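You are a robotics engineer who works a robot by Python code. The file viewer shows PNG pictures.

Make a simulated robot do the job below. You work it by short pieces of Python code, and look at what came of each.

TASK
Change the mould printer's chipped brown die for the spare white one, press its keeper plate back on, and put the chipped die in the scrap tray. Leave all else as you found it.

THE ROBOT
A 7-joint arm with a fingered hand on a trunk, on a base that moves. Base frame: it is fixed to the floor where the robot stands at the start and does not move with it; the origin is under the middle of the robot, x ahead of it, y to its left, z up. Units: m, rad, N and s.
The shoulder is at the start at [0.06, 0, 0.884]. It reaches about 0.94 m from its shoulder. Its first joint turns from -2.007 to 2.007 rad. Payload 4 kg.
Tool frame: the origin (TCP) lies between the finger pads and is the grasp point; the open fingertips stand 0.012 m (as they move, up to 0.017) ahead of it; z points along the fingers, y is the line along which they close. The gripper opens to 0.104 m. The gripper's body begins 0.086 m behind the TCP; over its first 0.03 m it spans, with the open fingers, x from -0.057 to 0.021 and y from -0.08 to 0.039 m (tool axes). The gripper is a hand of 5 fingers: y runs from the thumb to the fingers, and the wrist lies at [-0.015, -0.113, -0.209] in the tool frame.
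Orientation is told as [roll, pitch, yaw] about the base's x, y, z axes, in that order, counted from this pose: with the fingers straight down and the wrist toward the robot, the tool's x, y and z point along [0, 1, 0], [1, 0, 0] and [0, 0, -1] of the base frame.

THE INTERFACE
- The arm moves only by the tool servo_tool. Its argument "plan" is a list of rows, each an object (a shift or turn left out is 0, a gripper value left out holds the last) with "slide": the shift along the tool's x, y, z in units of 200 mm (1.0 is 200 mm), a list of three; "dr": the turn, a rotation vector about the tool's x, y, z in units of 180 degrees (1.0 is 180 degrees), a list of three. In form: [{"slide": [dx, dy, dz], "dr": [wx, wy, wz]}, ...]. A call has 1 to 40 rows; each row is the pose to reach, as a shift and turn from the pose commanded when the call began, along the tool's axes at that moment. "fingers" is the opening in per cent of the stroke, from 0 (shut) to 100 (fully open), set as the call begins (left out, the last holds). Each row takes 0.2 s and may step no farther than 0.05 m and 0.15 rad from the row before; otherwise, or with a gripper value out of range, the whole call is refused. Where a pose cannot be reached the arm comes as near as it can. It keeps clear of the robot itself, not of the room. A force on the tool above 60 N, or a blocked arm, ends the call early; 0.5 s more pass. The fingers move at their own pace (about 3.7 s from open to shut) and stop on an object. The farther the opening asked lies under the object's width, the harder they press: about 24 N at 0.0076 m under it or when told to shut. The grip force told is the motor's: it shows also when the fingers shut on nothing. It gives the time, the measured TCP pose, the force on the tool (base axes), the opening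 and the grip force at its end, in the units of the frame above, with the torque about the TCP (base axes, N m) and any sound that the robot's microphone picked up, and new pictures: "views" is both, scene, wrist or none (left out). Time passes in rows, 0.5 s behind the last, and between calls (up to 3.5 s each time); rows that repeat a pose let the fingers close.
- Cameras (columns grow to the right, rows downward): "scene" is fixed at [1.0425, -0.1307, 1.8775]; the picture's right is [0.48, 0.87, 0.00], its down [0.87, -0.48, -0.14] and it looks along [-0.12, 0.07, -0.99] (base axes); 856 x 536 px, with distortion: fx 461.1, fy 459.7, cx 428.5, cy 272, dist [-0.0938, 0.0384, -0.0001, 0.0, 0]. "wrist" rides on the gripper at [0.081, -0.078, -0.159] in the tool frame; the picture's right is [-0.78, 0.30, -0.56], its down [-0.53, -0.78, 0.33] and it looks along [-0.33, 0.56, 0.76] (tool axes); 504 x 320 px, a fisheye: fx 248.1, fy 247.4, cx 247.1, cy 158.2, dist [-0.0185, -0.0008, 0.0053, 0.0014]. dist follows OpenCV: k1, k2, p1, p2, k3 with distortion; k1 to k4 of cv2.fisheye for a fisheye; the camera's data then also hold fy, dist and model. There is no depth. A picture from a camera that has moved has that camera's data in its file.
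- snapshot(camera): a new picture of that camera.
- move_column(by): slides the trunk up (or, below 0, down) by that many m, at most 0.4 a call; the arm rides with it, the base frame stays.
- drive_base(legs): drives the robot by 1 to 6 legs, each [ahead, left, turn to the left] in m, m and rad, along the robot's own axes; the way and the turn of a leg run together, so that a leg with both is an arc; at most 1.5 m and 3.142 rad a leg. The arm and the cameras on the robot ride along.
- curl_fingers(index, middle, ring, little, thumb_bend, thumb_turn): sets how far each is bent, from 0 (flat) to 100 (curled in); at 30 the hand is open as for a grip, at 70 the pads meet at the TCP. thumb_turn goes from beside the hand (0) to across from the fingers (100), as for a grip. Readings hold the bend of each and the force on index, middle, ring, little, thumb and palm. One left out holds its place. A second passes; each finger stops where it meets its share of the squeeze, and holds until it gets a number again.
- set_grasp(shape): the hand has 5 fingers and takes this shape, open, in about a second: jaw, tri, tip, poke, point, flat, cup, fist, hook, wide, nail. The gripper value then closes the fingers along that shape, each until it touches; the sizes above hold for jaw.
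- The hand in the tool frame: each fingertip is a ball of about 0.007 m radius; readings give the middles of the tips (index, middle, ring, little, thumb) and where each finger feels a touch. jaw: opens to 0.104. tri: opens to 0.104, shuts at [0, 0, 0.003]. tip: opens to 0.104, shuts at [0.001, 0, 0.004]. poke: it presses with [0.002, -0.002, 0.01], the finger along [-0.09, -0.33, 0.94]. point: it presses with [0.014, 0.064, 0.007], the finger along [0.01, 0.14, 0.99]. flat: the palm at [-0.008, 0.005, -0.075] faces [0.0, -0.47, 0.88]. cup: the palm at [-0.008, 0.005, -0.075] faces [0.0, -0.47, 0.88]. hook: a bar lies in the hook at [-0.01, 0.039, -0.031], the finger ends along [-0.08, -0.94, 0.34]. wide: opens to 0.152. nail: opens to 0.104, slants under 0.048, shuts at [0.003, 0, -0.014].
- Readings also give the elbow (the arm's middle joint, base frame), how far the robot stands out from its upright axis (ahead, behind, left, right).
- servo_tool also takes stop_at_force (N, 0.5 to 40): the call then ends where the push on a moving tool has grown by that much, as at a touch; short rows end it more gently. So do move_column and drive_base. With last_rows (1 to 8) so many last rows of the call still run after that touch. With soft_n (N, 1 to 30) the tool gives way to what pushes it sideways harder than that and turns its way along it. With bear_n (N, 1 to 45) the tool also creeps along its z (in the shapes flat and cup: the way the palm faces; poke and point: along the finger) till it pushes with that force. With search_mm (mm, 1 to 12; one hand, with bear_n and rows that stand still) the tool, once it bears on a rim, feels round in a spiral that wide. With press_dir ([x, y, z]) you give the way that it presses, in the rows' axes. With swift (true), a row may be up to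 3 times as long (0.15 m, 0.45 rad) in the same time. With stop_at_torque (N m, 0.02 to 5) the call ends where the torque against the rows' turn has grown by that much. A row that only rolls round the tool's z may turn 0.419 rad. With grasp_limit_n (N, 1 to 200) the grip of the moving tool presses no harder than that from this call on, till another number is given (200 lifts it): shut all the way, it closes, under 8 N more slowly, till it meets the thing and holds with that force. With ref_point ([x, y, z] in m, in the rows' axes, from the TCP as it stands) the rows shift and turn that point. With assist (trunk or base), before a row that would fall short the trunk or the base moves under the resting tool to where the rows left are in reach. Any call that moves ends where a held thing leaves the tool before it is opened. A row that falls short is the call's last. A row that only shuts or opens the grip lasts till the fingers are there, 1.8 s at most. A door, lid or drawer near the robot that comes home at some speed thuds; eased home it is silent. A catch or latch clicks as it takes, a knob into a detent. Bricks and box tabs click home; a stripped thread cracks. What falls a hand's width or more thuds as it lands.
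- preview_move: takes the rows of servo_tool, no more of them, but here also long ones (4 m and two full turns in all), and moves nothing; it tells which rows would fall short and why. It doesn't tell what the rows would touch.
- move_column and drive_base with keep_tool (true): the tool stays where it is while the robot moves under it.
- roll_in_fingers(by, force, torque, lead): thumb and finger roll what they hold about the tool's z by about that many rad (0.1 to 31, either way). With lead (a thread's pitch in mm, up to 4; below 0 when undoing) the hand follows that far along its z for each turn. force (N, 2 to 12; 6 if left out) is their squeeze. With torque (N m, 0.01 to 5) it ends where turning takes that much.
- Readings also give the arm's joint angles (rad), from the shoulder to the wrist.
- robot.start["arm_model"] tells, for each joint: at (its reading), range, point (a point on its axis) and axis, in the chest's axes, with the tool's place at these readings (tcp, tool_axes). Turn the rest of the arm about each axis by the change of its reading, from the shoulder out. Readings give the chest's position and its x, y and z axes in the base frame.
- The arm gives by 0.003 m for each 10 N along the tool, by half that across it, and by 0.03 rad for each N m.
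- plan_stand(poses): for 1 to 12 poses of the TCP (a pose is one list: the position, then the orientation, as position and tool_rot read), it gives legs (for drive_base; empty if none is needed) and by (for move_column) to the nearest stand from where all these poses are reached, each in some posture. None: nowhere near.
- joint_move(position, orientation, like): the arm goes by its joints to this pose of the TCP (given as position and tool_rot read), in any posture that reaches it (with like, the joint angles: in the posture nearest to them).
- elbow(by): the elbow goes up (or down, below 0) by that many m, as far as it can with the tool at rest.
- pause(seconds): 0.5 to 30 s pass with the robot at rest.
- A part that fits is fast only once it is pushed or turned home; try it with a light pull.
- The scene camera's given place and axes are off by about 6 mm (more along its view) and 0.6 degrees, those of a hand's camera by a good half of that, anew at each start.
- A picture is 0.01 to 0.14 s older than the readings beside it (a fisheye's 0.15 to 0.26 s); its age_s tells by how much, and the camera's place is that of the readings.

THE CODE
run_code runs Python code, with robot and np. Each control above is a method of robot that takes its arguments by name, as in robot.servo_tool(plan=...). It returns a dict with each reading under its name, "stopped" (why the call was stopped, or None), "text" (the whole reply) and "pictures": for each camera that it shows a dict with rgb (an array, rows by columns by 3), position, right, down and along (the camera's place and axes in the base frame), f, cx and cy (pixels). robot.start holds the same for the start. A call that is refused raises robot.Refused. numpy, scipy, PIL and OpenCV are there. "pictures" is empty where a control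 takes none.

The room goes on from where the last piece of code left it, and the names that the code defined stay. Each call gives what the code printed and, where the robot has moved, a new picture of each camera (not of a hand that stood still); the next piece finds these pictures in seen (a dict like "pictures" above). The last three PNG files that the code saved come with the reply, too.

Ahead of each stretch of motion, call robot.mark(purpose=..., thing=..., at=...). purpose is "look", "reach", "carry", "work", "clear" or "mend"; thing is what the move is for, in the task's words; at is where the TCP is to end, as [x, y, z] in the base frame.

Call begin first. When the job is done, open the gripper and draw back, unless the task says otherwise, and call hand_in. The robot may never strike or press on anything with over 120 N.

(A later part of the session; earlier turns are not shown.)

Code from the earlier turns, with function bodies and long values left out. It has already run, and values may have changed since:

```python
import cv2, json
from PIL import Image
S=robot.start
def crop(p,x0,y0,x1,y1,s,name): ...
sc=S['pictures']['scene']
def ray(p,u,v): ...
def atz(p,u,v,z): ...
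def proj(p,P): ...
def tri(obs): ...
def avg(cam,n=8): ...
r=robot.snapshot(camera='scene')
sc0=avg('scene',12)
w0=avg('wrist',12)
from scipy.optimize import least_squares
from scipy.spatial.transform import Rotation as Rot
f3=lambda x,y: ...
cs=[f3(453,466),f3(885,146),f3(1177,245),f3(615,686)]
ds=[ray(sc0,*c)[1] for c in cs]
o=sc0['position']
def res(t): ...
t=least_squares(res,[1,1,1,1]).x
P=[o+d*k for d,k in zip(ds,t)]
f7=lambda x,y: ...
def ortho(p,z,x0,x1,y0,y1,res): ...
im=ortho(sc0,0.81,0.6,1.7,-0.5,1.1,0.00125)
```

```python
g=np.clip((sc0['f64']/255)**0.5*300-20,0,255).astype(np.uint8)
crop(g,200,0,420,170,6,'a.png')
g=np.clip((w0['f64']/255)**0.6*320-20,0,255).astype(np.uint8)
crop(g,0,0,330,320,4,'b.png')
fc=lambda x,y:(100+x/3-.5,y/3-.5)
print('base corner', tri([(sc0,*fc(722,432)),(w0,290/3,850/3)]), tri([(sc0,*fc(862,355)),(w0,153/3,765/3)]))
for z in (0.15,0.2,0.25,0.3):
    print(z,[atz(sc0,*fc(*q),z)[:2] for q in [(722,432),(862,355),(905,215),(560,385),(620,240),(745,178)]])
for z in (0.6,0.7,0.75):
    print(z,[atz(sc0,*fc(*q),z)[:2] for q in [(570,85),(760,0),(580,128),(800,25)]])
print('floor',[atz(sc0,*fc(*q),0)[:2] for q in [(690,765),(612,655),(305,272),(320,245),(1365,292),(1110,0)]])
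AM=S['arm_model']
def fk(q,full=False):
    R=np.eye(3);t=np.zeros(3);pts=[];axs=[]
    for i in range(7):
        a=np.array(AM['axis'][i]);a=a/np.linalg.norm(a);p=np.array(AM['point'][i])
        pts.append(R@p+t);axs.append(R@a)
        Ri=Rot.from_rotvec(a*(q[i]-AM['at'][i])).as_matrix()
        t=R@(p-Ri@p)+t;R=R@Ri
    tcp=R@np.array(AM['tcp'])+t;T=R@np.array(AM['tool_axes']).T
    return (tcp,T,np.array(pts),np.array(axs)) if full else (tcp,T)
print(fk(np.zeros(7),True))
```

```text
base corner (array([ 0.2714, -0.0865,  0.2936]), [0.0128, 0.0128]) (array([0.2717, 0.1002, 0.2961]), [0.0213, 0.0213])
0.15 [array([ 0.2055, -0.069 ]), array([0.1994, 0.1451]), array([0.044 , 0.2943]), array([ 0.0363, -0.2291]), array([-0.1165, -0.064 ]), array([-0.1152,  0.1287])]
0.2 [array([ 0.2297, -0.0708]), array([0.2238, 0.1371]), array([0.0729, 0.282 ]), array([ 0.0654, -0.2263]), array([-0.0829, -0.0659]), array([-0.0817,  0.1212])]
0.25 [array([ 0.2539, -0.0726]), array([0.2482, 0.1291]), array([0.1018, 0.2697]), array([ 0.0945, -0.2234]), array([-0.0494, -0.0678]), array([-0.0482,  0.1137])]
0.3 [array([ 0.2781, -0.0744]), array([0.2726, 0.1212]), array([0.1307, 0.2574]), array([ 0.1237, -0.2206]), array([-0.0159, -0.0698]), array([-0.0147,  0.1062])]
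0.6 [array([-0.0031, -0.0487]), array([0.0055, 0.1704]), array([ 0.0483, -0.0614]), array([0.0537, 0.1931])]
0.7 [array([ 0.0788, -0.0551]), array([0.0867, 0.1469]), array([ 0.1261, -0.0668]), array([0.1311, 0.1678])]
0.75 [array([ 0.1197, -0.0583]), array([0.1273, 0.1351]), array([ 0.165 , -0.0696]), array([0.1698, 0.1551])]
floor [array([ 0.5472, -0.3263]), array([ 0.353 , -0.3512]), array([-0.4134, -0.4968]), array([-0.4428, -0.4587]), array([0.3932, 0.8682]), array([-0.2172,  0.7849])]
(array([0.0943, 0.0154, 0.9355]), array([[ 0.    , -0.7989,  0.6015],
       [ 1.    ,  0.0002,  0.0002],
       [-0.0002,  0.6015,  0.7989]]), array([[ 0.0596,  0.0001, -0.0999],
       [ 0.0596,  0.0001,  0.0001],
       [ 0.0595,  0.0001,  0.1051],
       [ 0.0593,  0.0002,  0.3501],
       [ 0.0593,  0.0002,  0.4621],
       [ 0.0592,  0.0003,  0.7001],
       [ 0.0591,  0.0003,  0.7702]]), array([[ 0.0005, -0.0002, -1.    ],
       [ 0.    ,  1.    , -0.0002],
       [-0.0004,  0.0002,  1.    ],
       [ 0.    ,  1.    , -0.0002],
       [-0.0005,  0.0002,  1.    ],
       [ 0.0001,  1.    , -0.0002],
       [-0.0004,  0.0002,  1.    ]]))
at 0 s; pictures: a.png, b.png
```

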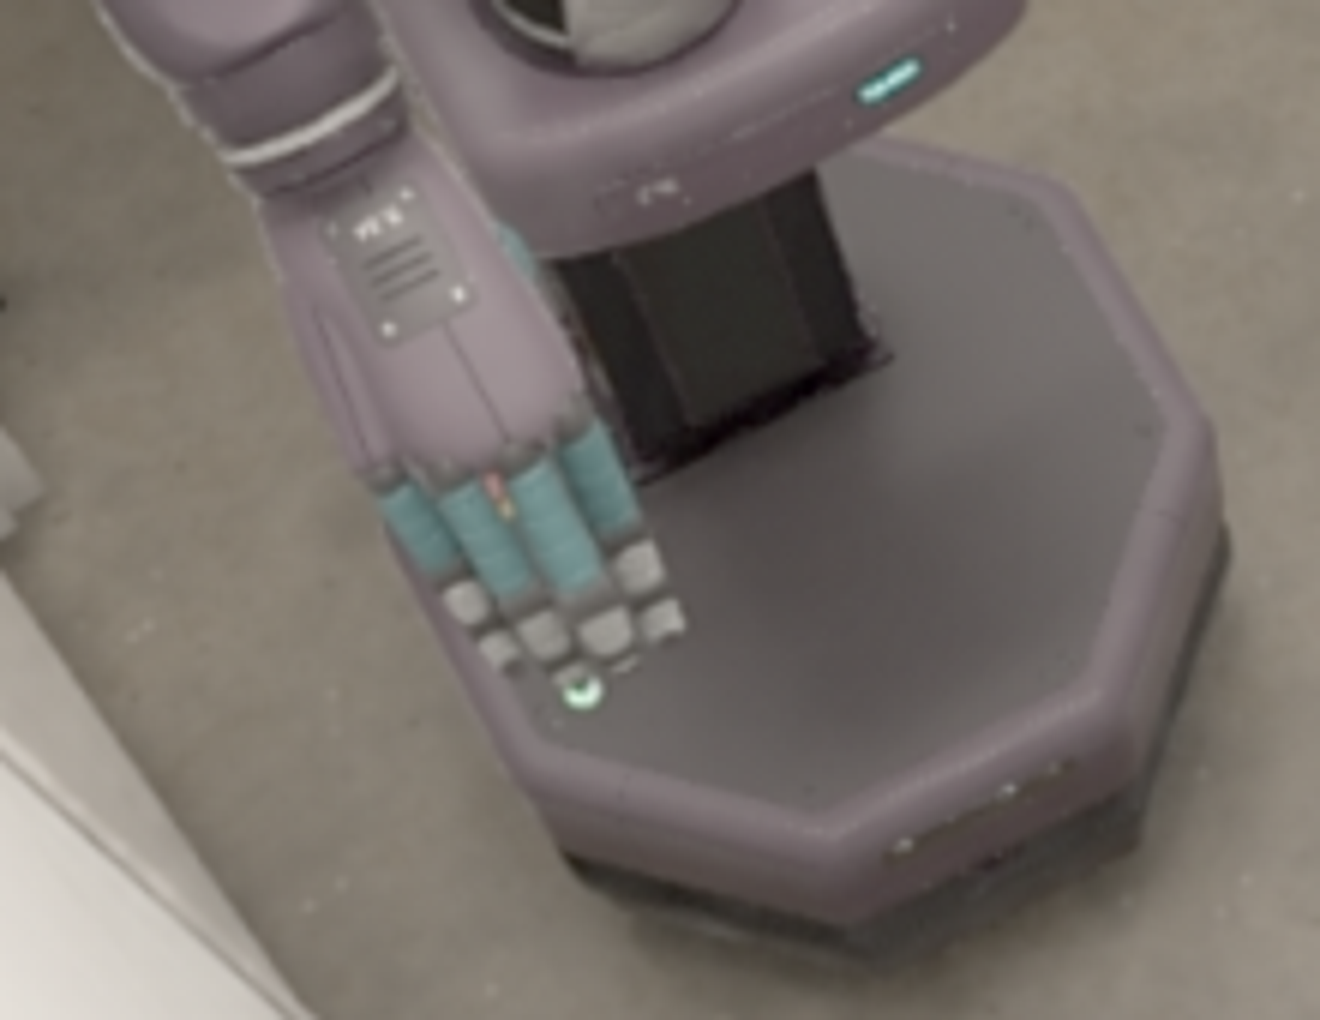

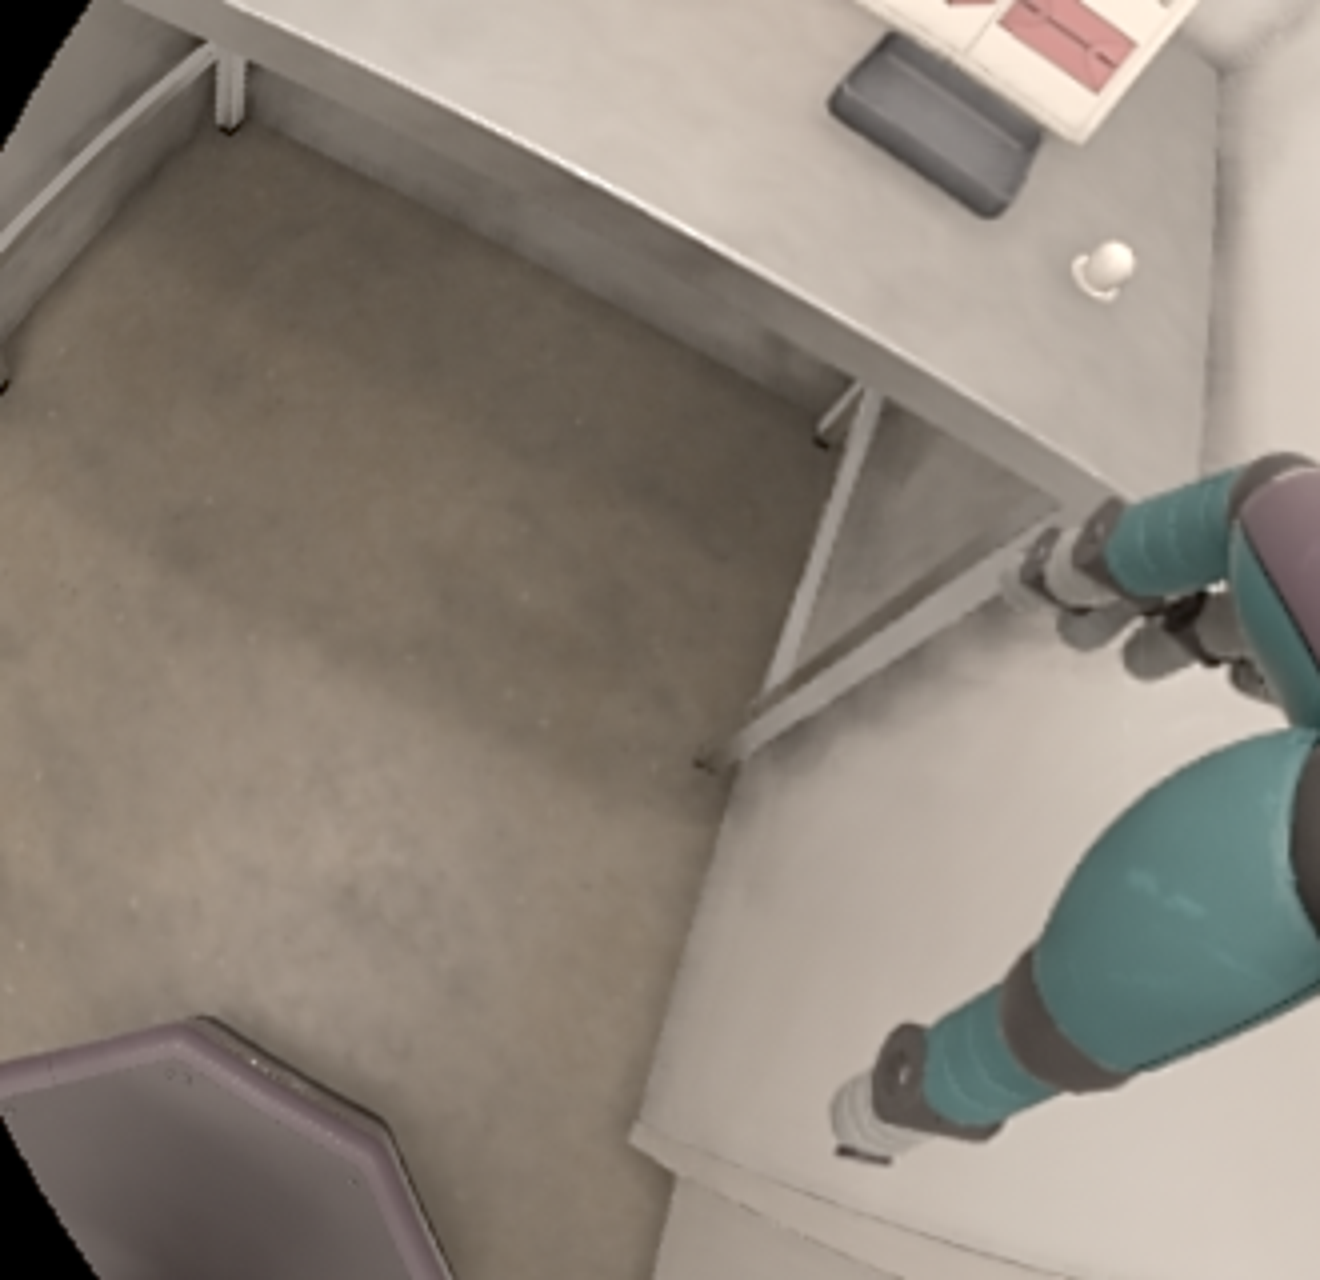

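```python
TH=np.radians(7.2)
def Rz(a): return Rot.from_rotvec([0,0,a]).as_matrix()
RT=Rz(TH)
def W(u,v,z): return RT@np.array([u,v,z],float)
def UV(P): return np.array(P)@RT
R0=np.array([[0,1,0],[1,0,0],[0,0,-1.]]).T
def ori(yaw,tilt=0,roll=0):
    # deg. tilt>0: wrist swings toward tool +y ; roll>0: wrist swings toward tool -x (right)
    return Rz(np.radians(yaw))@Rot.from_rotvec([np.radians(roll),0,0]).as_matrix()@Rot.from_rotvec([0,np.radians(tilt),0]).as_matrix()@R0
def rpy2R(r): return Rot.from_euler('xyz',r).as_matrix()@R0
def R2rpy(R): return Rot.from_matrix(R@R0.T).as_euler('xyz')
tcp0,T0,_,_=fk(np.zeros(7),True)
WT=T0.T@(np.array([0.0592,0.0003,0.7001])-tcp0);print(WT)
LIM=np.array(AM['range'])
def Ry(a): return np.array([[np.cos(a),0,np.sin(a)],[0,1,0],[-np.sin(a),0,np.cos(a)]])
def ik(P,R,stand,psi):
    x,y,h,zc=stand;Rc=Rz(h);sh=np.array([x,y,zc])+Rc@np.array([0.0596,0,0])
    Wr=P+R@WT;d=Wr-sh;L=np.linalg.norm(d)
    if L>0.699: return None
    n=d/L;up=np.array([0,0,1.])-n*n[2];up/=np.linalg.norm(up);rt=np.cross(n,up)
    E=sh+d/2+np.sqrt(.35**2-L*L/4)*(np.cos(psi)*up+np.sin(psi)*rt)
    e=Rc.T@(E-sh)/.35;f=Rc.T@(Wr-E)/.35
    q1=-np.arctan2(e[1],e[0]);q2=np.arccos(e[2]);A=Rz(-q1)@Ry(q2);g=A.T@f
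    q3=np.arctan2(g[1],g[0]);q4=np.arccos(np.clip(g[2],-1,1));A=A@Rz(q3)@Ry(q4)
    M=A.T@Rc.T@R@T0.T
    q6=np.arccos(np.clip(M[2,2],-1,1));q5=np.arctan2(M[1,2],M[0,2]);q7=np.arctan2(M[2,1],-M[2,0])
    return np.array([q1,q2,q3,q4,q5,q6,q7]),sh,E,Wr
ENV=dict(su0=1.017,sz0=0.825,su1=1.169,sz1=1.09,sv0=-0.255,sv1=0.17,wu=1.365,wv=-0.40,tz=0.825)
def dsign(Q):
    a=np.array([ENV['su0'],ENV['sv0'],ENV['sz0']]);e1=np.array([ENV['su1']-ENV['su0'],0,ENV['sz1']-ENV['sz0']]);l1=np.linalg.norm(e1);e1/=l1
    D=Q-a;s=np.clip(D@e1,0,l1);t=np.clip(D[:,1],0,ENV['sv1']-ENV['sv0'])
    return np.linalg.norm(D-s[:,None]*e1-t[:,None]*np.array([0,1,0]),axis=1)
ax=np.array([0,0.6015,0.7989])
HAND=[(WT+ax*k,r) for k,r in[(0,.042),(.025,.04),(.05,.038),(.075,.036),(.1,.033),(.125,.03)]]
HAND+=[(np.array([x,0.018,-0.078]),.016) for x in(0.008,-0.015,-0.042)]+[(np.array([0.081,-0.078,-0.159]),.022),(np.array([0,-0.036,-0.075]),.02),(np.array([0,-0.043,-0.035]),.011)]
HAND+=[(np.array([x,0.045,-0.04]),.01) for x in(0.01,-0.012,-0.03,-0.046)]
HP=np.array([h[0] for h in HAND]);HR=np.array([h[1] for h in HAND])
def clear(P,R,sh,E,Wr):
    t=np.linspace(0,1,15)[:,None]
    Q=np.vstack([P+HP@R.T,E+(Wr-E)*t,sh+(E-sh)*t]);r=np.r_[HR,np.linspace(.055,.04,15),np.full(15,.058)]
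    Q=UV(Q)
    return np.array([(dsign(Q)-r).min(),(ENV['wu']-Q[:,0]-r).min(),(Q[:,1]-ENV['wv']-r).min()])
def best(P,R,stand):
    b=None
    for psi in np.radians(np.arange(-120,121,5)):
        s=ik(P,R,stand,psi)
        if s is None: return None
        q=s[0]
        if (q[:4]<LIM[:4,0]).any() or (q[:4]>LIM[:4,1]).any() or abs(q[5])>2: continue
        c=clear(P,R,*s[1:]);m=min(c[0],c[2])
        if b is None or m>b[0]+1e-4: b=(m,round(np.degrees(psi)),c.round(3),q.round(2))
    return b
for su in (0.6,0.69):
  st=(*W(su,0,0)[:2],TH,1.39)
  print('stand',su)
  for tilt,roll,s in [(0,0,0),(8,0,0),(13,0,0),(18,0,0),(0,25,0),(0,35,0),(0,45,0),(5,25,0),(5,35,0),(0,25,-.023),(0,25,-.047),(0,15,-.047),(5,15,-.047),(0,15,-.07),(0,10,-.09)]:
    P=np.array([1.299,0.005,0.868])+Rz(np.radians(11.6))@np.array([0,s,0])
    print(tilt,roll,s,best(P,ori(11.6,tilt,roll),st))
print('leg foot',UV(atz(w0,715/4,765/4,0)),UV(atz(w0,823/4,443/4,0)),UV(atz(w0,230/4,128/4,0)),UV(atz(w0,672/4,1175/4,0)))
```

```text
[-0.015  -0.1136 -0.2091]
stand 0.6
0 0 0 (np.float64(-0.03002737348105047), 75, array([-0.03 ,  0.017,  0.107]), array([ 0.8 ,  1.93,  1.11,  0.89, -1.77,  0.36,  0.26]))
8 0 0 (np.float64(-0.010430104052236051), -15, array([-0.01 ,  0.012,  0.179]), array([ 0.22,  1.68, -0.23,  0.77,  1.1 ,  0.38, -1.19]))
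13 0 0 (np.float64(0.007058458061533449), -15, array([0.007, 0.009, 0.18 ]), array([ 0.22,  1.71, -0.24,  0.65,  0.77,  0.47, -0.86]))
18 0 0 (np.float64(0.018433121512997162), -10, array([0.018, 0.007, 0.182]), array([ 0.25,  1.76, -0.16,  0.51,  0.45,  0.59, -0.6 ]))
0 25 0 (np.float64(-0.029095075790810943), 70, array([-0.029,  0.016,  0.09 ]), array([ 0.72,  2.  ,  1.11,  0.49, -0.39,  0.63, -0.84]))
0 35 0 None
0 45 0 None
5 25 0 (np.float64(-0.03688400764734443), 70, array([-0.037,  0.013,  0.087]), array([ 0.63,  2.01,  1.15,  0.32, -0.47,  0.78, -0.78]))
5 35 0 None
0 25 -0.023 (np.float64(-0.015165222738644013), 70, array([-0.015,  0.014,  0.067]), array([ 0.68,  2.02,  1.14,  0.33, -0.36,  0.73, -0.9 ]))
0 25 -0.047 None
0 15 -0.047 (np.float64(-0.01876333663622298), 65, array([-0.019,  0.013,  0.076]), array([ 0.73,  1.95,  1.03,  0.5 , -0.47,  0.54, -0.82]))
5 15 -0.047 (np.float64(-0.022417827606871343), 50, array([-0.022,  0.01 ,  0.075]), array([ 0.62,  1.93,  0.82,  0.35, -0.23,  0.66, -0.83]))
0 15 -0.07 (np.float64(-0.0009883077351147407), 70, array([-0.001,  0.011,  0.053]), array([ 0.7 ,  1.99,  1.14,  0.34, -0.52,  0.65, -0.88]))
0 10 -0.09 (np.float64(0.002613678885490779), 70, array([0.003, 0.01 , 0.051]), array([ 0.71,  1.98,  1.14,  0.36, -0.61,  0.59, -0.86]))
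stand 0.69
0 0 0 (np.float64(-0.030394737024627583), -10, array([-0.03 ,  0.017,  0.176]), array([ 0.3 ,  1.53, -0.14,  1.29,  2.27,  0.46, -2.55]))
8 0 0 (np.float64(-0.003566631977475976), -35, array([-0.004,  0.012,  0.179]), array([ 0.04,  1.6 , -0.51,  1.21,  2.01,  0.55, -1.89]))
13 0 0 (np.float64(0.015429033986679205), -25, array([0.015, 0.009, 0.18 ]), array([ 0.12,  1.56, -0.38,  1.15,  1.62,  0.42, -1.65]))
18 0 0 (np.float64(0.033871850788529397), -25, array([0.034, 0.007, 0.182]), array([ 0.12,  1.58, -0.38,  1.07,  1.28,  0.44, -1.31]))
0 25 0 (np.float64(-0.024718259149627525), 55, array([-0.025,  0.016,  0.062]), array([ 0.97,  1.83,  0.78,  1.01, -0.01,  0.37, -1.07]))
0 35 0 (np.float64(-0.0018487725457463355), 65, array([-0.002,  0.016,  0.06 ]), array([ 1.01,  1.95,  0.94,  0.84, -0.15,  0.61, -0.99]))
0 45 0 (np.float64(0.012767752840803719), 65, array([0.013, 0.016, 0.033]), array([ 0.95,  2.03,  0.97,  0.61, -0.04,  0.86, -1.01]))
5 25 0 (np.float64(-0.023075210763290395), -30, array([-0.023,  0.013,  0.087]), array([ 0.31,  1.71, -0.44,  0.95,  1.73,  0.92, -1.58]))
5 35 0 (np.float64(-0.000459412745098961), 70, array([-0.   ,  0.013,  0.056]), array([ 0.97,  1.98,  1.04,  0.76, -0.38,  0.72, -0.83]))
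0 25 -0.023 (np.float64(-0.004216714722900375), 60, array([-0.004,  0.014,  0.059]), array([ 1.01,  1.87,  0.86,  0.94, -0.2 ,  0.44, -0.98]))
0 25 -0.047 (np.float64(0.015173809123844452), 70, array([0.015, 0.013, 0.043]), array([ 1.05,  1.94,  1.02,  0.85, -0.47,  0.54, -0.86]))
0 15 -0.047 (np.float64(-0.013530679793905862), 65, array([-0.014,  0.013,  0.051]), array([ 1.05,  1.86,  0.93,  1.02, -0.68,  0.32, -0.66]))
5 15 -0.047 (np.float64(-0.008646103979893072), 20, array([-0.009,  0.01 ,  0.075]), array([ 0.72,  1.65,  0.3 ,  0.96,  0.73,  0.42, -1.43]))
0 15 -0.07 (np.float64(0.007759680149375815), 65, array([0.008, 0.011, 0.051]), array([ 1.05,  1.87,  0.95,  0.94, -0.6 ,  0.38, -0.77]))
0 10 -0.09 (np.float64(0.010112278225725295), 65, array([0.01, 0.01, 0.05]), array([ 1.06,  1.86,  0.95,  0.95, -0.76,  0.34, -0.67]))
leg foot [ 0.7858 -0.381   0.    ] [ 1.3263 -0.365   0.    ] [1.3214 0.7512 0.    ] [ 0.275  -0.4752  0.    ]
at 0 s; pictures: none, as the robot has not moved
```

```python
def show(r,keys=('stopped','time_s','position','tool_rot','contact_force','ft_torque','finger_gap','gripper_force','bend','finger forces','joint angles','elbow','robot x, y, heading','chest position','stands out')):
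    print(' | '.join(f'{k}: {r[k]}' for k in keys if k in r))
    for k in r:
        if k not in S and k not in keys: print('  *',k,r[k])
robot.mark(purpose='reach',thing='keeper plate',at=[1.16,0.0,1.41])
r=robot.move_column(by=0.4);show(r)
r=robot.drive_base(legs=[[0.685,0.035,float(TH)]]);show(r);print(r['text'])
```

```text
stopped: None | time_s: 5.5 | position: [0.4608, -0.1338, 1.4132] | tool_rot: [-0.001, 0.002, 0.001] | contact_force: [0.3, -0.4, 0.4] | ft_torque: [0.04, -0.01, 0.0] | finger_gap: 0.1039 | gripper_force: 0.1 | bend: [30.0, 30.0, 30.0, 30.0, 30.0, 97.0] | finger forces: [0.0, 0.0, 0.1, 0.0, 0.0, 0.0] | joint angles: [1.951, 0.496, 1.963, 1.676, -0.468, 1.016, 0.019] | elbow: [-0.0001, -0.1542, 1.5922] | robot x, y, heading: [0.0003, 0.0037, 0.0] | chest position: [0.0001, 0.0006, 1.2828] | stands out: [0.537, 0.276, 0.276, 0.276]
stopped: None | time_s: 9.7 | position: [1.1576, 0.007, 1.4127] | tool_rot: [-0.001, 0.002, 0.132] | contact_force: [-0.2, 0.5, -0.3] | ft_torque: [0.0, -0.03, 0.0] | finger_gap: 0.1039 | gripper_force: 0.1 | bend: [30.0, 30.0, 30.0, 30.0, 30.0, 97.0] | finger forces: [0.2, 0.1, 0.1, 0.0, 0.1, 0.0] | joint angles: [1.948, 0.494, 1.962, 1.672, -0.468, 1.018, 0.017] | elbow: [0.7021, -0.0705, 1.5908] | robot x, y, heading: [0.6839, 0.082, 0.135] | chest position: [0.6837, 0.0784, 1.2838] | stands out: [0.538, 0.276, 0.276, 0.276]
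time_s: 9.7
position: [1.1576, 0.007, 1.4127]
tool_rot: [-0.001, 0.002, 0.132]
contact_force: [-0.2, 0.5, -0.3]
ft_torque: [0.0, -0.03, 0.0]
finger_gap: 0.1039
gripper_force: 0.1
shape: jaw
bend: [30.0, 30.0, 30.0, 30.0, 30.0, 97.0]
finger forces: [0.2, 0.1, 0.1, 0.0, 0.1, 0.0]
fingertips: [[0.0059, 0.0578, 0.0024], [-0.0108, 0.0587, 0.0046], [-0.0281, 0.0589, -0.0003], [-0.043, 0.0566, -0.0193], [0.0002, -0.059, 0.002]]
joint angles: [1.948, 0.494, 1.962, 1.672, -0.468, 1.018, 0.017]
elbow: [0.7021, -0.0705, 1.5908]
trunk travel left (down, up): [-0.864, 0.126]
robot x, y, heading: [0.6839, 0.082, 0.135]
stands out: [0.538, 0.276, 0.276, 0.276]
chest position: [0.6837, 0.0784, 1.2838]
chest axes: [[0.9915, 0.1305, -0.0007], [-0.1305, 0.9915, 0.0001], [0.0007, 0.0, 1.0]]
at 10 s; pictures: scene, wrist
```

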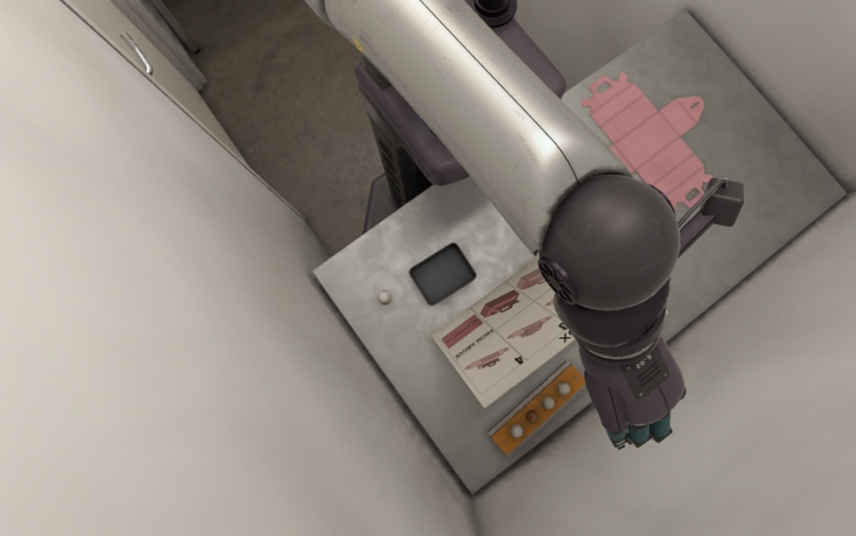

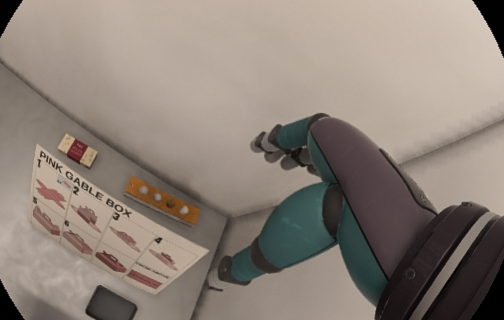

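```python
w1=avg('wrist',10);sc1=avg('scene',4);r1=r
def gam(p,g=0.7,a=290,b=15): return np.clip((p['f64']/255)**g*a-b,0,255).astype(np.uint8)
crop(gam(w1),10,120,250,320,5,'a.png')
crop(gam(w1),115,165,215,240,12,'b.png')
crop(gam(sc1),500,130,780,470,4,'c.png')
Wr=np.array(r['position'])+rpy2R(r['tool_rot'])@WT
print(Wr,proj(sc1,Wr),np.linalg.norm(Wr-sc1['position']))
```

```text
[ 1.0474 -0.0226  1.6221] [[598.5329 251.048 ]] 0.27742018741436336
at 10 s; pictures: a.png, b.png, c.png
```

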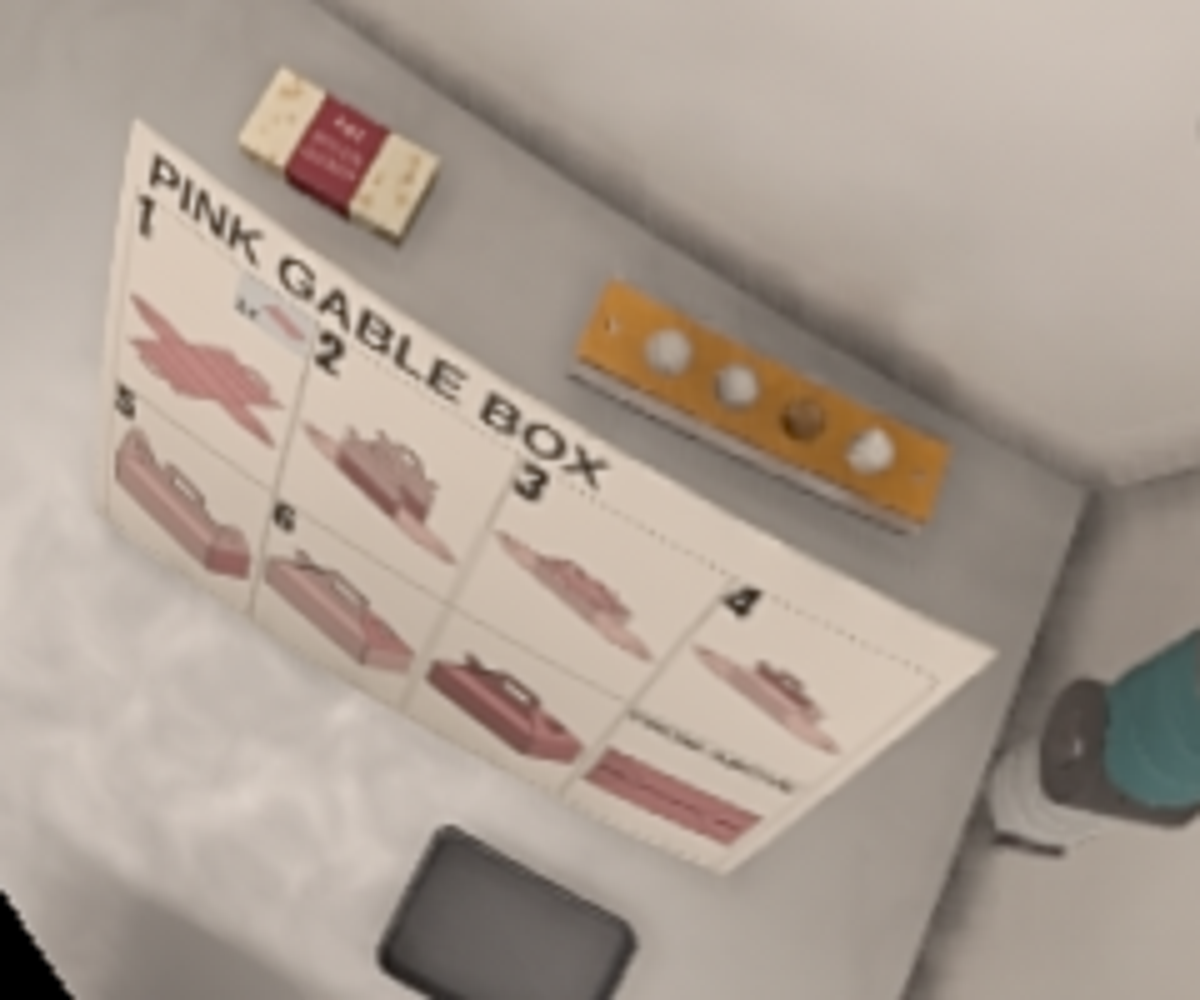

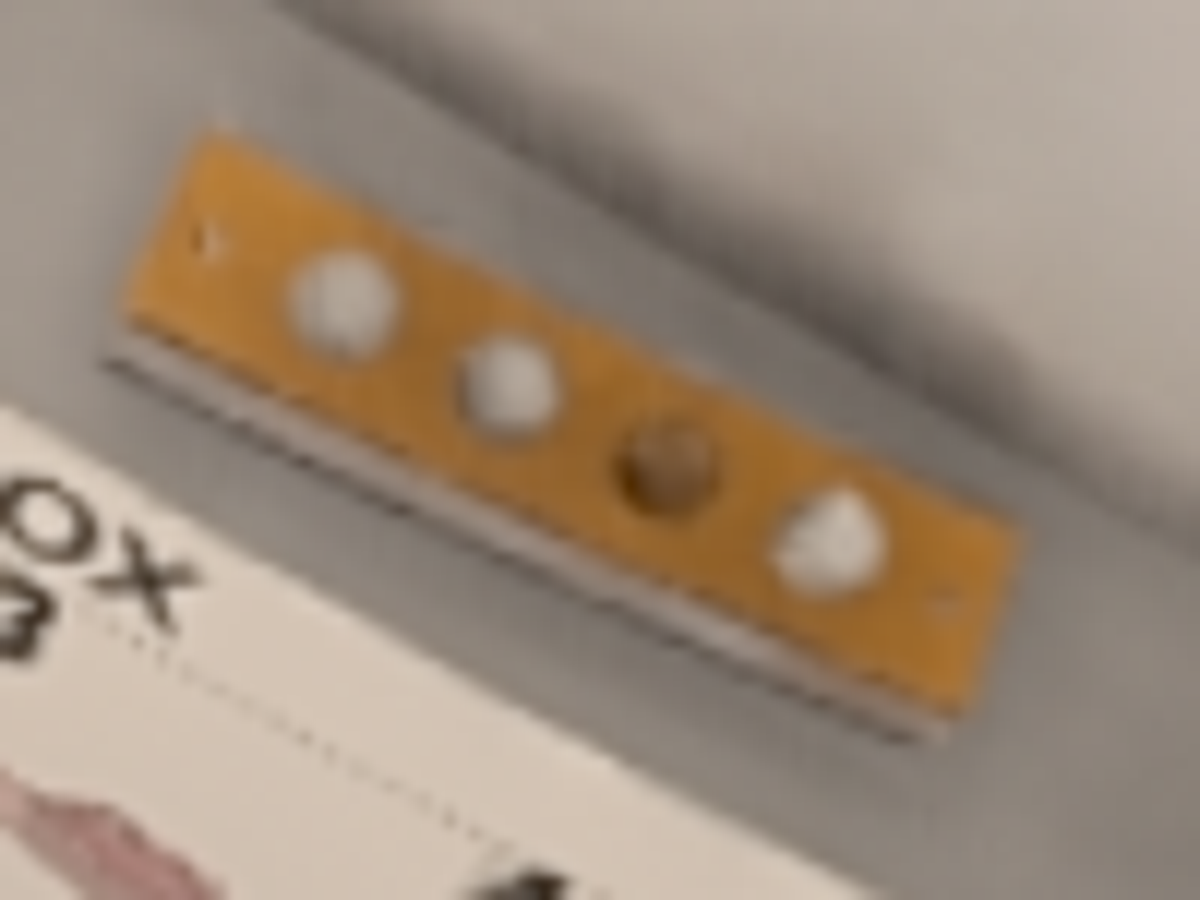

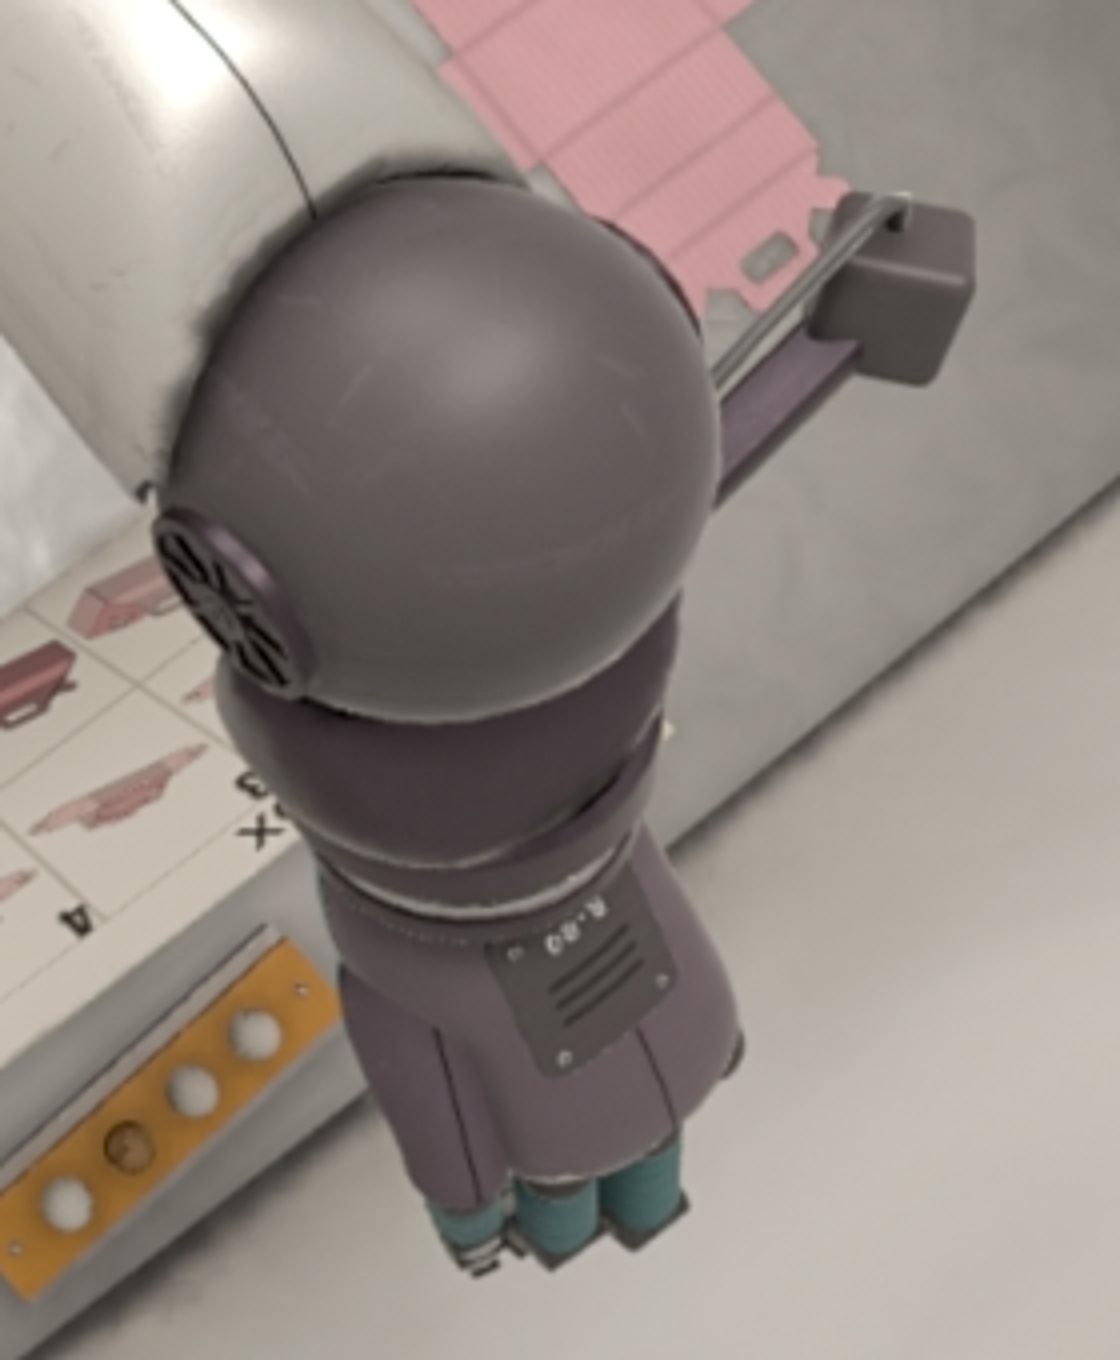

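```python
def cp(x0,y0,s): return lambda x,y:(x0+x/s-.5,y0+y/s-.5)
VIEWS={'s':sc0,'w0':w0,'w1':w1}
OBS={}
def add(view,f,**pts):
    for k,xy in pts.items(): OBS.setdefault(k,{})[view]=f(*xy)
add('s',cp(280,180,3),sBR=(453,466),sBL=(885,146),sTL=(1177,245),sTR=(615,686),tFR=(577,941),nFL=(1167,398),nNL=(1119,345),nFR=(1057,503))
add('s',cp(480,350,9),pNR=(102,785),pNL=(826,133),pFL=(968,288),pFR=(245,953),pinR=(216,830),pinL=(858,246))
add('w1',cp(10,120,5),sBR=(724,874),sBL=(103,518),sTL=(135,117),sTR=(999,653),tFR=(1090,490),nFL=(284,66),nNL=(240,141),nFR=(441,161))
add('w1',cp(115,165,12),pNR=(963,714),pNL=(122,308),pFL=(212,125),pFR=(1030,532),pinR=(945,602),pinL=(210,240))
add('w0',cp(0,0,4),sBR=(1082,144),tFR=(1220,72))
def adj(p,e,mount):
    q=dict(p);A=np.array([p['right'],p['down'],p['along']],float).T
    U_,_,V_=np.linalg.svd(A);A=U_@V_
    B=A@Rot.from_rotvec(e[3:]).as_matrix()
    q['position']=np.array(p['position'])+A@e[:3];q['right'],q['down'],q['along']=B.T;return q
CAL={'s':np.zeros(6),'w':np.zeros(6)}
def cal(p): return adj(p,CAL['w' if p['model']=='fisheye' else 's'],0)
def bundle(extra=None,sig=0.5):
    names=[k for k in OBS if len(OBS[k])>1]
    X0=np.array([tri([(cal(VIEWS[v]),*uv) for v,uv in OBS[k].items()])[0] for k in names])
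    vs=[v for v in VIEWS if v!='s'];nv=len(vs)
    def unpack(x):
        V={'s':adj(VIEWS['s'],x[:6],0)}
        for i,v in enumerate(vs): V[v]=adj(VIEWS[v],x[6:12]+x[12+6*i:18+6*i],0)
        return V,dict(zip(names,x[12+6*nv:].reshape(-1,3)))
    def res(x):
        V,X=unpack(x)
        o=[x[:3]/[.004,.004,.008],x[3:6]/.007,x[6:9]/[.0025,.0025,.004],x[9:12]/.005]
        for i,v in enumerate(vs): o.append(x[12+6*i:18+6*i]/(np.array([.0004]*3+[.001]*3)*(4 if v=='w0' else 1)))
        for v in V:
            ks=[k for k in names if v in OBS[k]]
            if ks:o.append(((proj(V[v],[X[k] for k in ks])-[OBS[k][v] for k in ks])/sig).ravel())
        if extra:o.append(np.array(extra(X)))
        return np.concatenate(o)
    s=least_squares(res,np.r_[CAL['s'],CAL['w'],np.zeros(6*nv),X0.ravel()],loss='soft_l1',f_scale=2,x_scale=.001)
    CAL['s']=s.x[:6];CAL['w']=s.x[6:12];V,X=unpack(s.x)
    sd=np.sqrt(np.diag(np.linalg.inv(s.jac.T@s.jac)))
    print('cost',s.cost,CAL,sd[6:12])
    for i,k in enumerate(names): print(k,X[k],'uv',UV(X[k]),'sd',sd[12+6*nv+3*i:][:3],{v:round(float(np.linalg.norm(proj(V[v],X[k])-uv)),1) for v,uv in OBS[k].items()})
    return V,X
ex=lambda X:[(X['sBR'][2]-X['sBL'][2])/.001,(X['sTR'][2]-X['sTL'][2])/.001]+[(X['pNR'][2]-X[k][2])/.0005 for k in('pNL','pFL','pFR')]
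V,X=bundle(ex)
print(proj(cal(sc1),cal(w1)['position']),proj(cal(sc1),Wr))
```

```text
cost 4.725286730572107 {'s': array([-0.0005,  0.0003, -0.0006, -0.0047, -0.0052, -0.0037]), 'w': array([-0.0002, -0.0001, -0.0001, -0.001 , -0.0013,  0.0019])} [0.0024 0.0023 0.0035 0.0043 0.0045 0.0032]
sBR [ 1.0428 -0.1316  0.8315] uv [ 1.0181 -0.2612  0.8315] sd [0.0044 0.0041 0.0055] {'s': 0.2, 'w1': 0.3, 'w0': 0.0}
sBL [0.9882 0.281  0.8316] uv [1.0156 0.1549 0.8316] sd [0.0045 0.0045 0.0056] {'s': 0.6, 'w1': 0.7}
sTL [1.1368 0.3018 1.0938] uv [1.1657 0.157  1.0938] sd [0.0035 0.0047 0.0064] {'s': 0.3, 'w1': 0.3}
sTR [ 1.1929 -0.1119  1.0938] uv [ 1.1695 -0.2605  1.0938] sd [0.0036 0.0036 0.0063] {'s': 0.1, 'w1': 0.2}
tFR [ 1.3934 -0.22    0.8269] uv [ 1.3549 -0.3929  0.8269] sd [0.0048 0.005  0.0079] {'s': 0.3, 'w1': 0.5, 'w0': 0.0}
nFL [1.2629 0.3693 0.8421] uv [1.2992 0.2081 0.8421] sd [0.0074 0.0125 0.0266] {'s': 0.1, 'w1': 0.1}
nNL [1.2071 0.3502 0.8578] uv [1.2415 0.1962 0.8578] sd [0.0061 0.012  0.0263] {'s': 0.1, 'w1': 0.1}
nFR [1.2852 0.2477 0.8534] uv [1.3061 0.0846 0.8534] sd [0.0059 0.0065 0.0169] {'s': 0.1, 'w1': 0.1}
pNR [ 1.2997 -0.1237  0.851 ] uv [ 1.2739 -0.2856  0.851 ] sd [0.0046 0.0045 0.0088] {'s': 0.1, 'w1': 0.2}
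pNL [1.2504 0.1096 0.851 ] uv [ 1.2543 -0.048   0.851 ] sd [0.0044 0.0043 0.0088] {'s': 0.2, 'w1': 0.3}
pFL [1.3009 0.1208 0.851 ] uv [ 1.3058 -0.0432  0.851 ] sd [0.0046 0.0044 0.0088] {'s': 0.2, 'w1': 0.2}
pFR [ 1.3517 -0.1133  0.851 ] uv [ 1.3268 -0.2818  0.851 ] sd [0.0049 0.0045 0.0088] {'s': 0.1, 'w1': 0.2}
pinR [ 1.3235 -0.1048  0.8471] uv [ 1.2999 -0.2699  0.8471] sd [0.005  0.0045 0.0104] {'s': 0.1, 'w1': 0.1}
pinL [1.2797 0.1035 0.8451] uv [ 1.2826 -0.0577  0.8451] sd [0.005  0.0045 0.0126] {'s': 0.0, 'w1': 0.0}
[[712.399  222.7796]] [[601.8354 249.0486]]
at 10 s; pictures: none, as the robot has not moved
```

```python
def grid(p,pts,name,box,s,extra=()):
    x0,y0,x1,y1=box
    im=np.array(Image.fromarray(gam(p)).crop(box).resize(((x1-x0)*s,(y1-y0)*s),Image.BICUBIC))
    for P,col in [(pts,(255,0,0))]+list(extra):
        if len(P)==0: continue
        for u,v in proj(p,P): cv2.circle(im,(int(round((u+.5-x0)*s)),int(round((v+.5-y0)*s))),1,col,-1)
    Image.fromarray(im).save(name)
def darkest(p,fixed,rng,col):
    g=cv2.GaussianBlur(p['f64'].mean(2),(0,0),1.0)
    a=g[rng[0]:rng[1],fixed] if col else g[fixed,rng[0]:rng[1]]
    i=np.argmin(a)+rng[0];return (fixed,i) if col else (i,fixed)
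L=[]
for p,q in [(V['w1'],darkest(w1,c,rg,True)) for c,rg in[(490,(110,140)),(450,(128,155)),(410,(148,170)),(260,(203,220))]]+[(V['s'],darkest(sc0,c,(465,490),False)) for c in(515,525,533)]+[(V['w0'],darkest(w0,c,(310,340),False)) for c in(2,6)]:
    o,d=ray(p,*q);o=UV(o);d=UV(d);L.append((o,d));print(q,[ (o+d*(u-o[0])/d[0]) for u in(1.36,1.38)])
for q in [(270,132),(500,250),(790,408)]: print(UV(atz(V['w0'],q[0]/4-.5,q[1]/4-.5,0)))
for q in [(730,800),(680,960),(645,1110)]: print(UV(atz(V['w0'],q[0]/4-.5,q[1]/4-.5,0)))
for q in [(690,765),(620,665)]: print(UV(atz(V['s'],*fc(*q),0)))
```

```text
(490, np.int64(126)) [array([ 1.36  , -0.4057,  1.613 ]), array([ 1.38  , -0.4298,  1.6157])]
(450, np.int64(144)) [array([ 1.36  , -0.4059,  1.5322]), array([ 1.38  , -0.43  ,  1.5293])]
(410, np.int64(161)) [array([ 1.36  , -0.4073,  1.4488]), array([ 1.38  , -0.4316,  1.4401])]
(260, np.int64(212)) [array([ 1.36  , -0.4126,  0.9887]), array([ 1.38  , -0.4373,  0.9482])]
(np.int64(474), 515) [array([ 1.36  , -0.4026,  0.9251]), array([ 1.38  , -0.4109,  0.8694])]
(np.int64(477), 525) [array([ 1.36  , -0.4014,  0.9761]), array([ 1.38  , -0.4096,  0.9234])]
(np.int64(478), 533) [array([ 1.36  , -0.4032,  1.0093]), array([ 1.38  , -0.4115,  0.9585])]
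(np.int64(325), 2) [array([ 1.36  , -0.4024,  0.94  ]), array([ 1.38  , -0.4085,  0.9353])]
(np.int64(323), 6) [array([ 1.36  , -0.4097,  0.9206]), array([ 1.38  , -0.416 ,  0.9155])]
[1.353  0.6948 0.    ]
[1.3541 0.231  0.    ]
[ 1.3544 -0.2892  0.    ]
[ 0.7508 -0.4083  0.    ]
[ 0.5348 -0.408   0.    ]
[ 0.3445 -0.4169  0.    ]
[ 0.5043 -0.4075  0.    ]
[ 0.3274 -0.4076 -0.    ]
at 10 s; pictures: none, as the robot has not moved
```

```python
ENV.update(su0=1.018,sz0=0.831,su1=1.1695,sz1=1.094,sv0=-0.2605,sv1=0.157,wu=1.36,wv=-0.402,tz=0.827)
def pose(r): return np.array(r['position'],float),rpy2R(r['tool_rot'])
def stand_of(r): c=r['chest position'];a=r['chest axes'][0];return (c[0],c[1],np.arctan2(a[1],a[0]),c[2])
def path(P0,Ra,wps,v=0.035,w=0.11,smooth=0,ease=True):
    Ps=[np.array(P0,float)];Rs=[Ra]
    for P,R in wps: Ps.append(np.array(P,float));Rs.append(Rs[-1] if R is None else R)
    seg=[max(np.linalg.norm(Ps[i+1]-Ps[i])/v,Rot.from_matrix(Rs[i].T@Rs[i+1]).magnitude()/w,1e-6) for i in range(len(wps))]
    cum=np.r_[0,np.cumsum(seg)];T=cum[-1]
    def at(t):
        t=np.clip(t,0,T);i=min(np.searchsorted(cum,t,side='right')-1,len(seg)-1);a=(t-cum[i])/seg[i]
        return Ps[i]+a*(Ps[i+1]-Ps[i]),Rs[i]@Rot.from_rotvec(a*Rot.from_matrix(Rs[i].T@Rs[i+1]).as_rotvec()).as_matrix()
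    n=max(1,int(np.ceil(T+(1 if ease and T>1.5 else 0))));wt=np.ones(n)
    if ease and n>2: wt[0]=wt[-1]=.5
    out=[]
    for t in np.cumsum(wt)/wt.sum()*T:
        h=min(smooth,t,T-t)
        if h>1e-3:
            s=[at(x) for x in np.linspace(t-h,t+h,9)];out.append((np.mean([x[0] for x in s],0),Rot.from_matrix([x[1] for x in s]).mean().as_matrix()))
        else: out.append(at(t))
    return out
def rows(P0,Ra,pl): return [dict(slide=(Ra.T@(P-P0)/0.2).tolist(),dr=(Rot.from_matrix(Ra.T@R).as_rotvec()/np.pi).tolist()) for P,R in pl]
LOG=[]
def go(wps,v=0.035,w=0.11,smooth=0,pre=False,hold=0,frm=None,**kw):
    global r,CMD
    P0,Ra=pose(r) if frm is None else frm
    pl=path(P0,Ra,wps,v,w,smooth);pl+=pl[-1:]*hold;rw=rows(P0,Ra,pl)
    if pre:
        x=robot.preview_move(plan=rw);print(len(rw),x['text']);return pl
    r=robot.servo_tool(plan=rw,**kw);CMD=pl[-1];LOG.append(r);show(r)
    P,R=pose(r);print('uv',UV(P),'err',P-CMD[0],Rot.from_matrix(R@CMD[1].T).as_rotvec(),'elbow uv',UV(r['elbow']),'clear',clr(r))
    return r
def clear(P,R,sh,E,Wr):
    t=np.linspace(0,1,30)[:,None]
    Q=np.vstack([P+HP@R.T,E+(Wr-E)*t,sh+(E-sh)*t]);rr=np.r_[HR,np.linspace(.042,.037,30),np.full(30,.052)]
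    Q=UV(Q)
    return np.array([(dsign(Q)-rr).min(),(ENV['wu']-Q[:,0]-rr).min(),(Q[:,1]-ENV['wv']-rr).min()])
def clr(r):
    P,R=pose(r);st=stand_of(r);sh=np.array([st[0],st[1],st[3]])+Rz(st[2])@[.0596,0,0]
    return clear(P,R,sh,np.array(r['elbow']),P+R@WT)
HAND=[(WT+ax*k,q) for k,q in[(0,.040),(.025,.037),(.05,.037),(.075,.035),(.1,.032),(.125,.03)]]
HAND+=[(np.array([x,0.018,-0.078]),.016) for x in(0.008,-0.015,-0.042)]+[(np.array([0.085,-0.085,-0.169]),.018),(np.array([0,-0.036,-0.075]),.02),(np.array([0,-0.043,-0.035]),.011)]
HAND+=[(np.array([x,0.052,-0.04]),.01) for x in(0.01,-0.012,-0.03,-0.046)]
HP=np.array([h[0] for h in HAND]);HR=np.array([h[1] for h in HAND])
st=stand_of(r)
for zc in (st[3],1.39):
  for yaw,tilt,roll in [(0,10,0),(0,13,0),(10,0,23),(20,0,23),(20,3,23),(25,0,23),(30,0,23),(35,0,23),(25,3,10),(25,0,30),(90,0,0),(70,0,0),(-90,0,0)]:
    print(zc,yaw,tilt,roll,best(W(1.286,-0.155,0.86),ori(11.9+yaw,tilt,roll),(*st[:3],zc)))
Rh=ori(11.9+25,0,23)
pl=go([(W(1.265,-0.16,1.14),Rh)],pre=True)
```

```text
1.2838 0 10 0 (np.float64(-0.001757441341906578), -35, array([-0.002,  0.002,  0.186]), array([-0.04,  1.36, -0.58,  1.41,  1.8 ,  0.59, -1.72]))
1.2838 0 13 0 (np.float64(0.009555782239988701), -25, array([0.01 , 0.001, 0.187]), array([ 0.06,  1.31, -0.42,  1.38,  1.52,  0.47, -1.58]))
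1.2838 10 0 23 (np.float64(-0.016192610604603527), 75, array([-0.016, -0.001,  0.033]), array([ 1.13,  1.78,  1.12,  1.2 , -0.83,  0.57, -0.55]))
1.2838 20 0 23 (np.float64(-0.005555317391590625), 75, array([-0.006, -0.007,  0.043]), array([ 1.07,  1.79,  1.14,  1.08, -0.72,  0.75, -0.78]))
1.2838 20 3 23 (np.float64(-0.0038566523198963476), -30, array([-0.004, -0.009,  0.075]), array([ 0.27,  1.5 , -0.48,  1.05,  1.5 ,  1.12, -1.68]))
1.2838 25 0 23 (np.float64(-0.0027426844126856864), 75, array([-0.003, -0.01 ,  0.05 ]), array([ 1.04,  1.8 ,  1.15,  1.01, -0.69,  0.83, -0.88]))
1.2838 30 0 23 (np.float64(-0.00046033329700451153), -30, array([-0.   , -0.012,  0.064]), array([ 0.3 ,  1.55, -0.48,  0.94,  1.45,  1.22, -1.74]))
1.2838 35 0 23 (np.float64(0.004916149130036421), -25, array([ 0.005, -0.013,  0.061]), array([ 0.35,  1.56, -0.4 ,  0.86,  1.31,  1.23, -1.73]))
1.2838 25 3 10 (np.float64(-0.0011519732011760417), -30, array([-0.001, -0.009,  0.111]), array([ 0.19,  1.42, -0.49,  1.21,  1.58,  0.96, -1.94]))
1.2838 25 0 30 (np.float64(0.0077791037925419235), 75, array([ 0.008, -0.011,  0.049]), array([ 0.99,  1.83,  1.17,  0.86, -0.58,  0.98, -0.92]))
1.2838 90 0 0 (np.float64(0.039566131557838016), -20, array([0.04 , 0.01 , 0.095]), array([ 0.32,  1.57, -0.33,  0.72,  0.93,  1.37, -2.46]))
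1.2838 70 0 0 (np.float64(0.024915323188360785), -40, array([0.025, 0.006, 0.094]), array([ 0.17,  1.55, -0.65,  0.95,  1.44,  1.32, -2.42]))
1.2838 -90 0 0 (np.float64(0.02939715452844971), -5, array([ 0.029, -0.022,  0.181]), array([ 0.02,  1.32, -0.08,  1.3 , -0.97,  0.7 ,  2.27]))
1.39 0 10 0 (np.float64(-0.0007440444960045353), -30, array([-0.001,  0.002,  0.186]), array([ 0.07,  1.59, -0.44,  1.19,  1.9 ,  0.48, -1.84]))
1.39 0 13 0 (np.float64(0.010790712394419123), -30, array([0.011, 0.001, 0.187]), array([ 0.07,  1.6 , -0.44,  1.15,  1.72,  0.46, -1.66]))
1.39 10 0 23 (np.float64(-0.021157936507248405), 65, array([-0.021, -0.001,  0.07 ]), array([ 0.98,  1.91,  0.94,  0.91, -0.38,  0.53, -0.99]))
1.39 20 0 23 (np.float64(-0.014215371415533341), 70, array([-0.014, -0.007,  0.073]), array([ 0.93,  1.96,  1.04,  0.76, -0.48,  0.74, -1.08]))
1.39 20 3 23 (np.float64(-0.005669540423491284), -25, array([-0.006, -0.009,  0.075]), array([ 0.37,  1.78, -0.38,  0.72,  1.44,  1.02, -1.63]))
1.39 25 0 23 (np.float64(-0.009935985502369817), -30, array([-0.01 , -0.01 ,  0.068]), array([ 0.37,  1.82, -0.46,  0.67,  1.52,  1.11, -1.69]))
1.39 30 0 23 (np.float64(-0.005534800005925156), -25, array([-0.006, -0.012,  0.064]), array([ 0.41,  1.85, -0.39,  0.57,  1.36,  1.14, -1.66]))
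1.39 35 0 23 (np.float64(-0.0032085395551408533), -25, array([-0.003, -0.013,  0.061]), array([ 0.43,  1.89, -0.4 ,  0.45,  1.29,  1.2 , -1.63]))
1.39 25 3 10 (np.float64(-0.0009138069469515966), -35, array([-0.001, -0.009,  0.111]), array([ 0.21,  1.71, -0.52,  0.95,  1.7 ,  0.93, -1.94]))
1.39 25 0 30 (np.float64(-0.01137288216560612), 70, array([-0.011, -0.011,  0.049]), array([ 0.78,  2.04,  1.11,  0.42, -0.4 ,  1.06, -1.18]))
1.39 90 0 0 (np.float64(0.020923377929804636), -20, array([0.021, 0.01 , 0.095]), array([ 0.41,  1.97, -0.34,  0.17,  0.91,  1.41, -2.32]))
1.39 70 0 0 (np.float64(0.024569519237167575), -20, array([0.025, 0.006, 0.094]), array([ 0.36,  1.78, -0.31,  0.62,  1.12,  1.13, -2.32]))
1.39 -90 0 0 (np.float64(0.03195124572250864), -5, array([ 0.032, -0.022,  0.181]), array([ 0.03,  1.61, -0.07,  1.04, -1.01,  0.69,  2.33]))
10 every row is in reach
fingertips at the last pose, as now bent (base frame): [[1.317, 0.04, 1.142], [1.327, 0.029, 1.134], [1.337, 0.015, 1.131], [1.349, -0.003, 1.143], [1.227, -0.035, 1.14]]
at 10 s; pictures: scene, wrist
```

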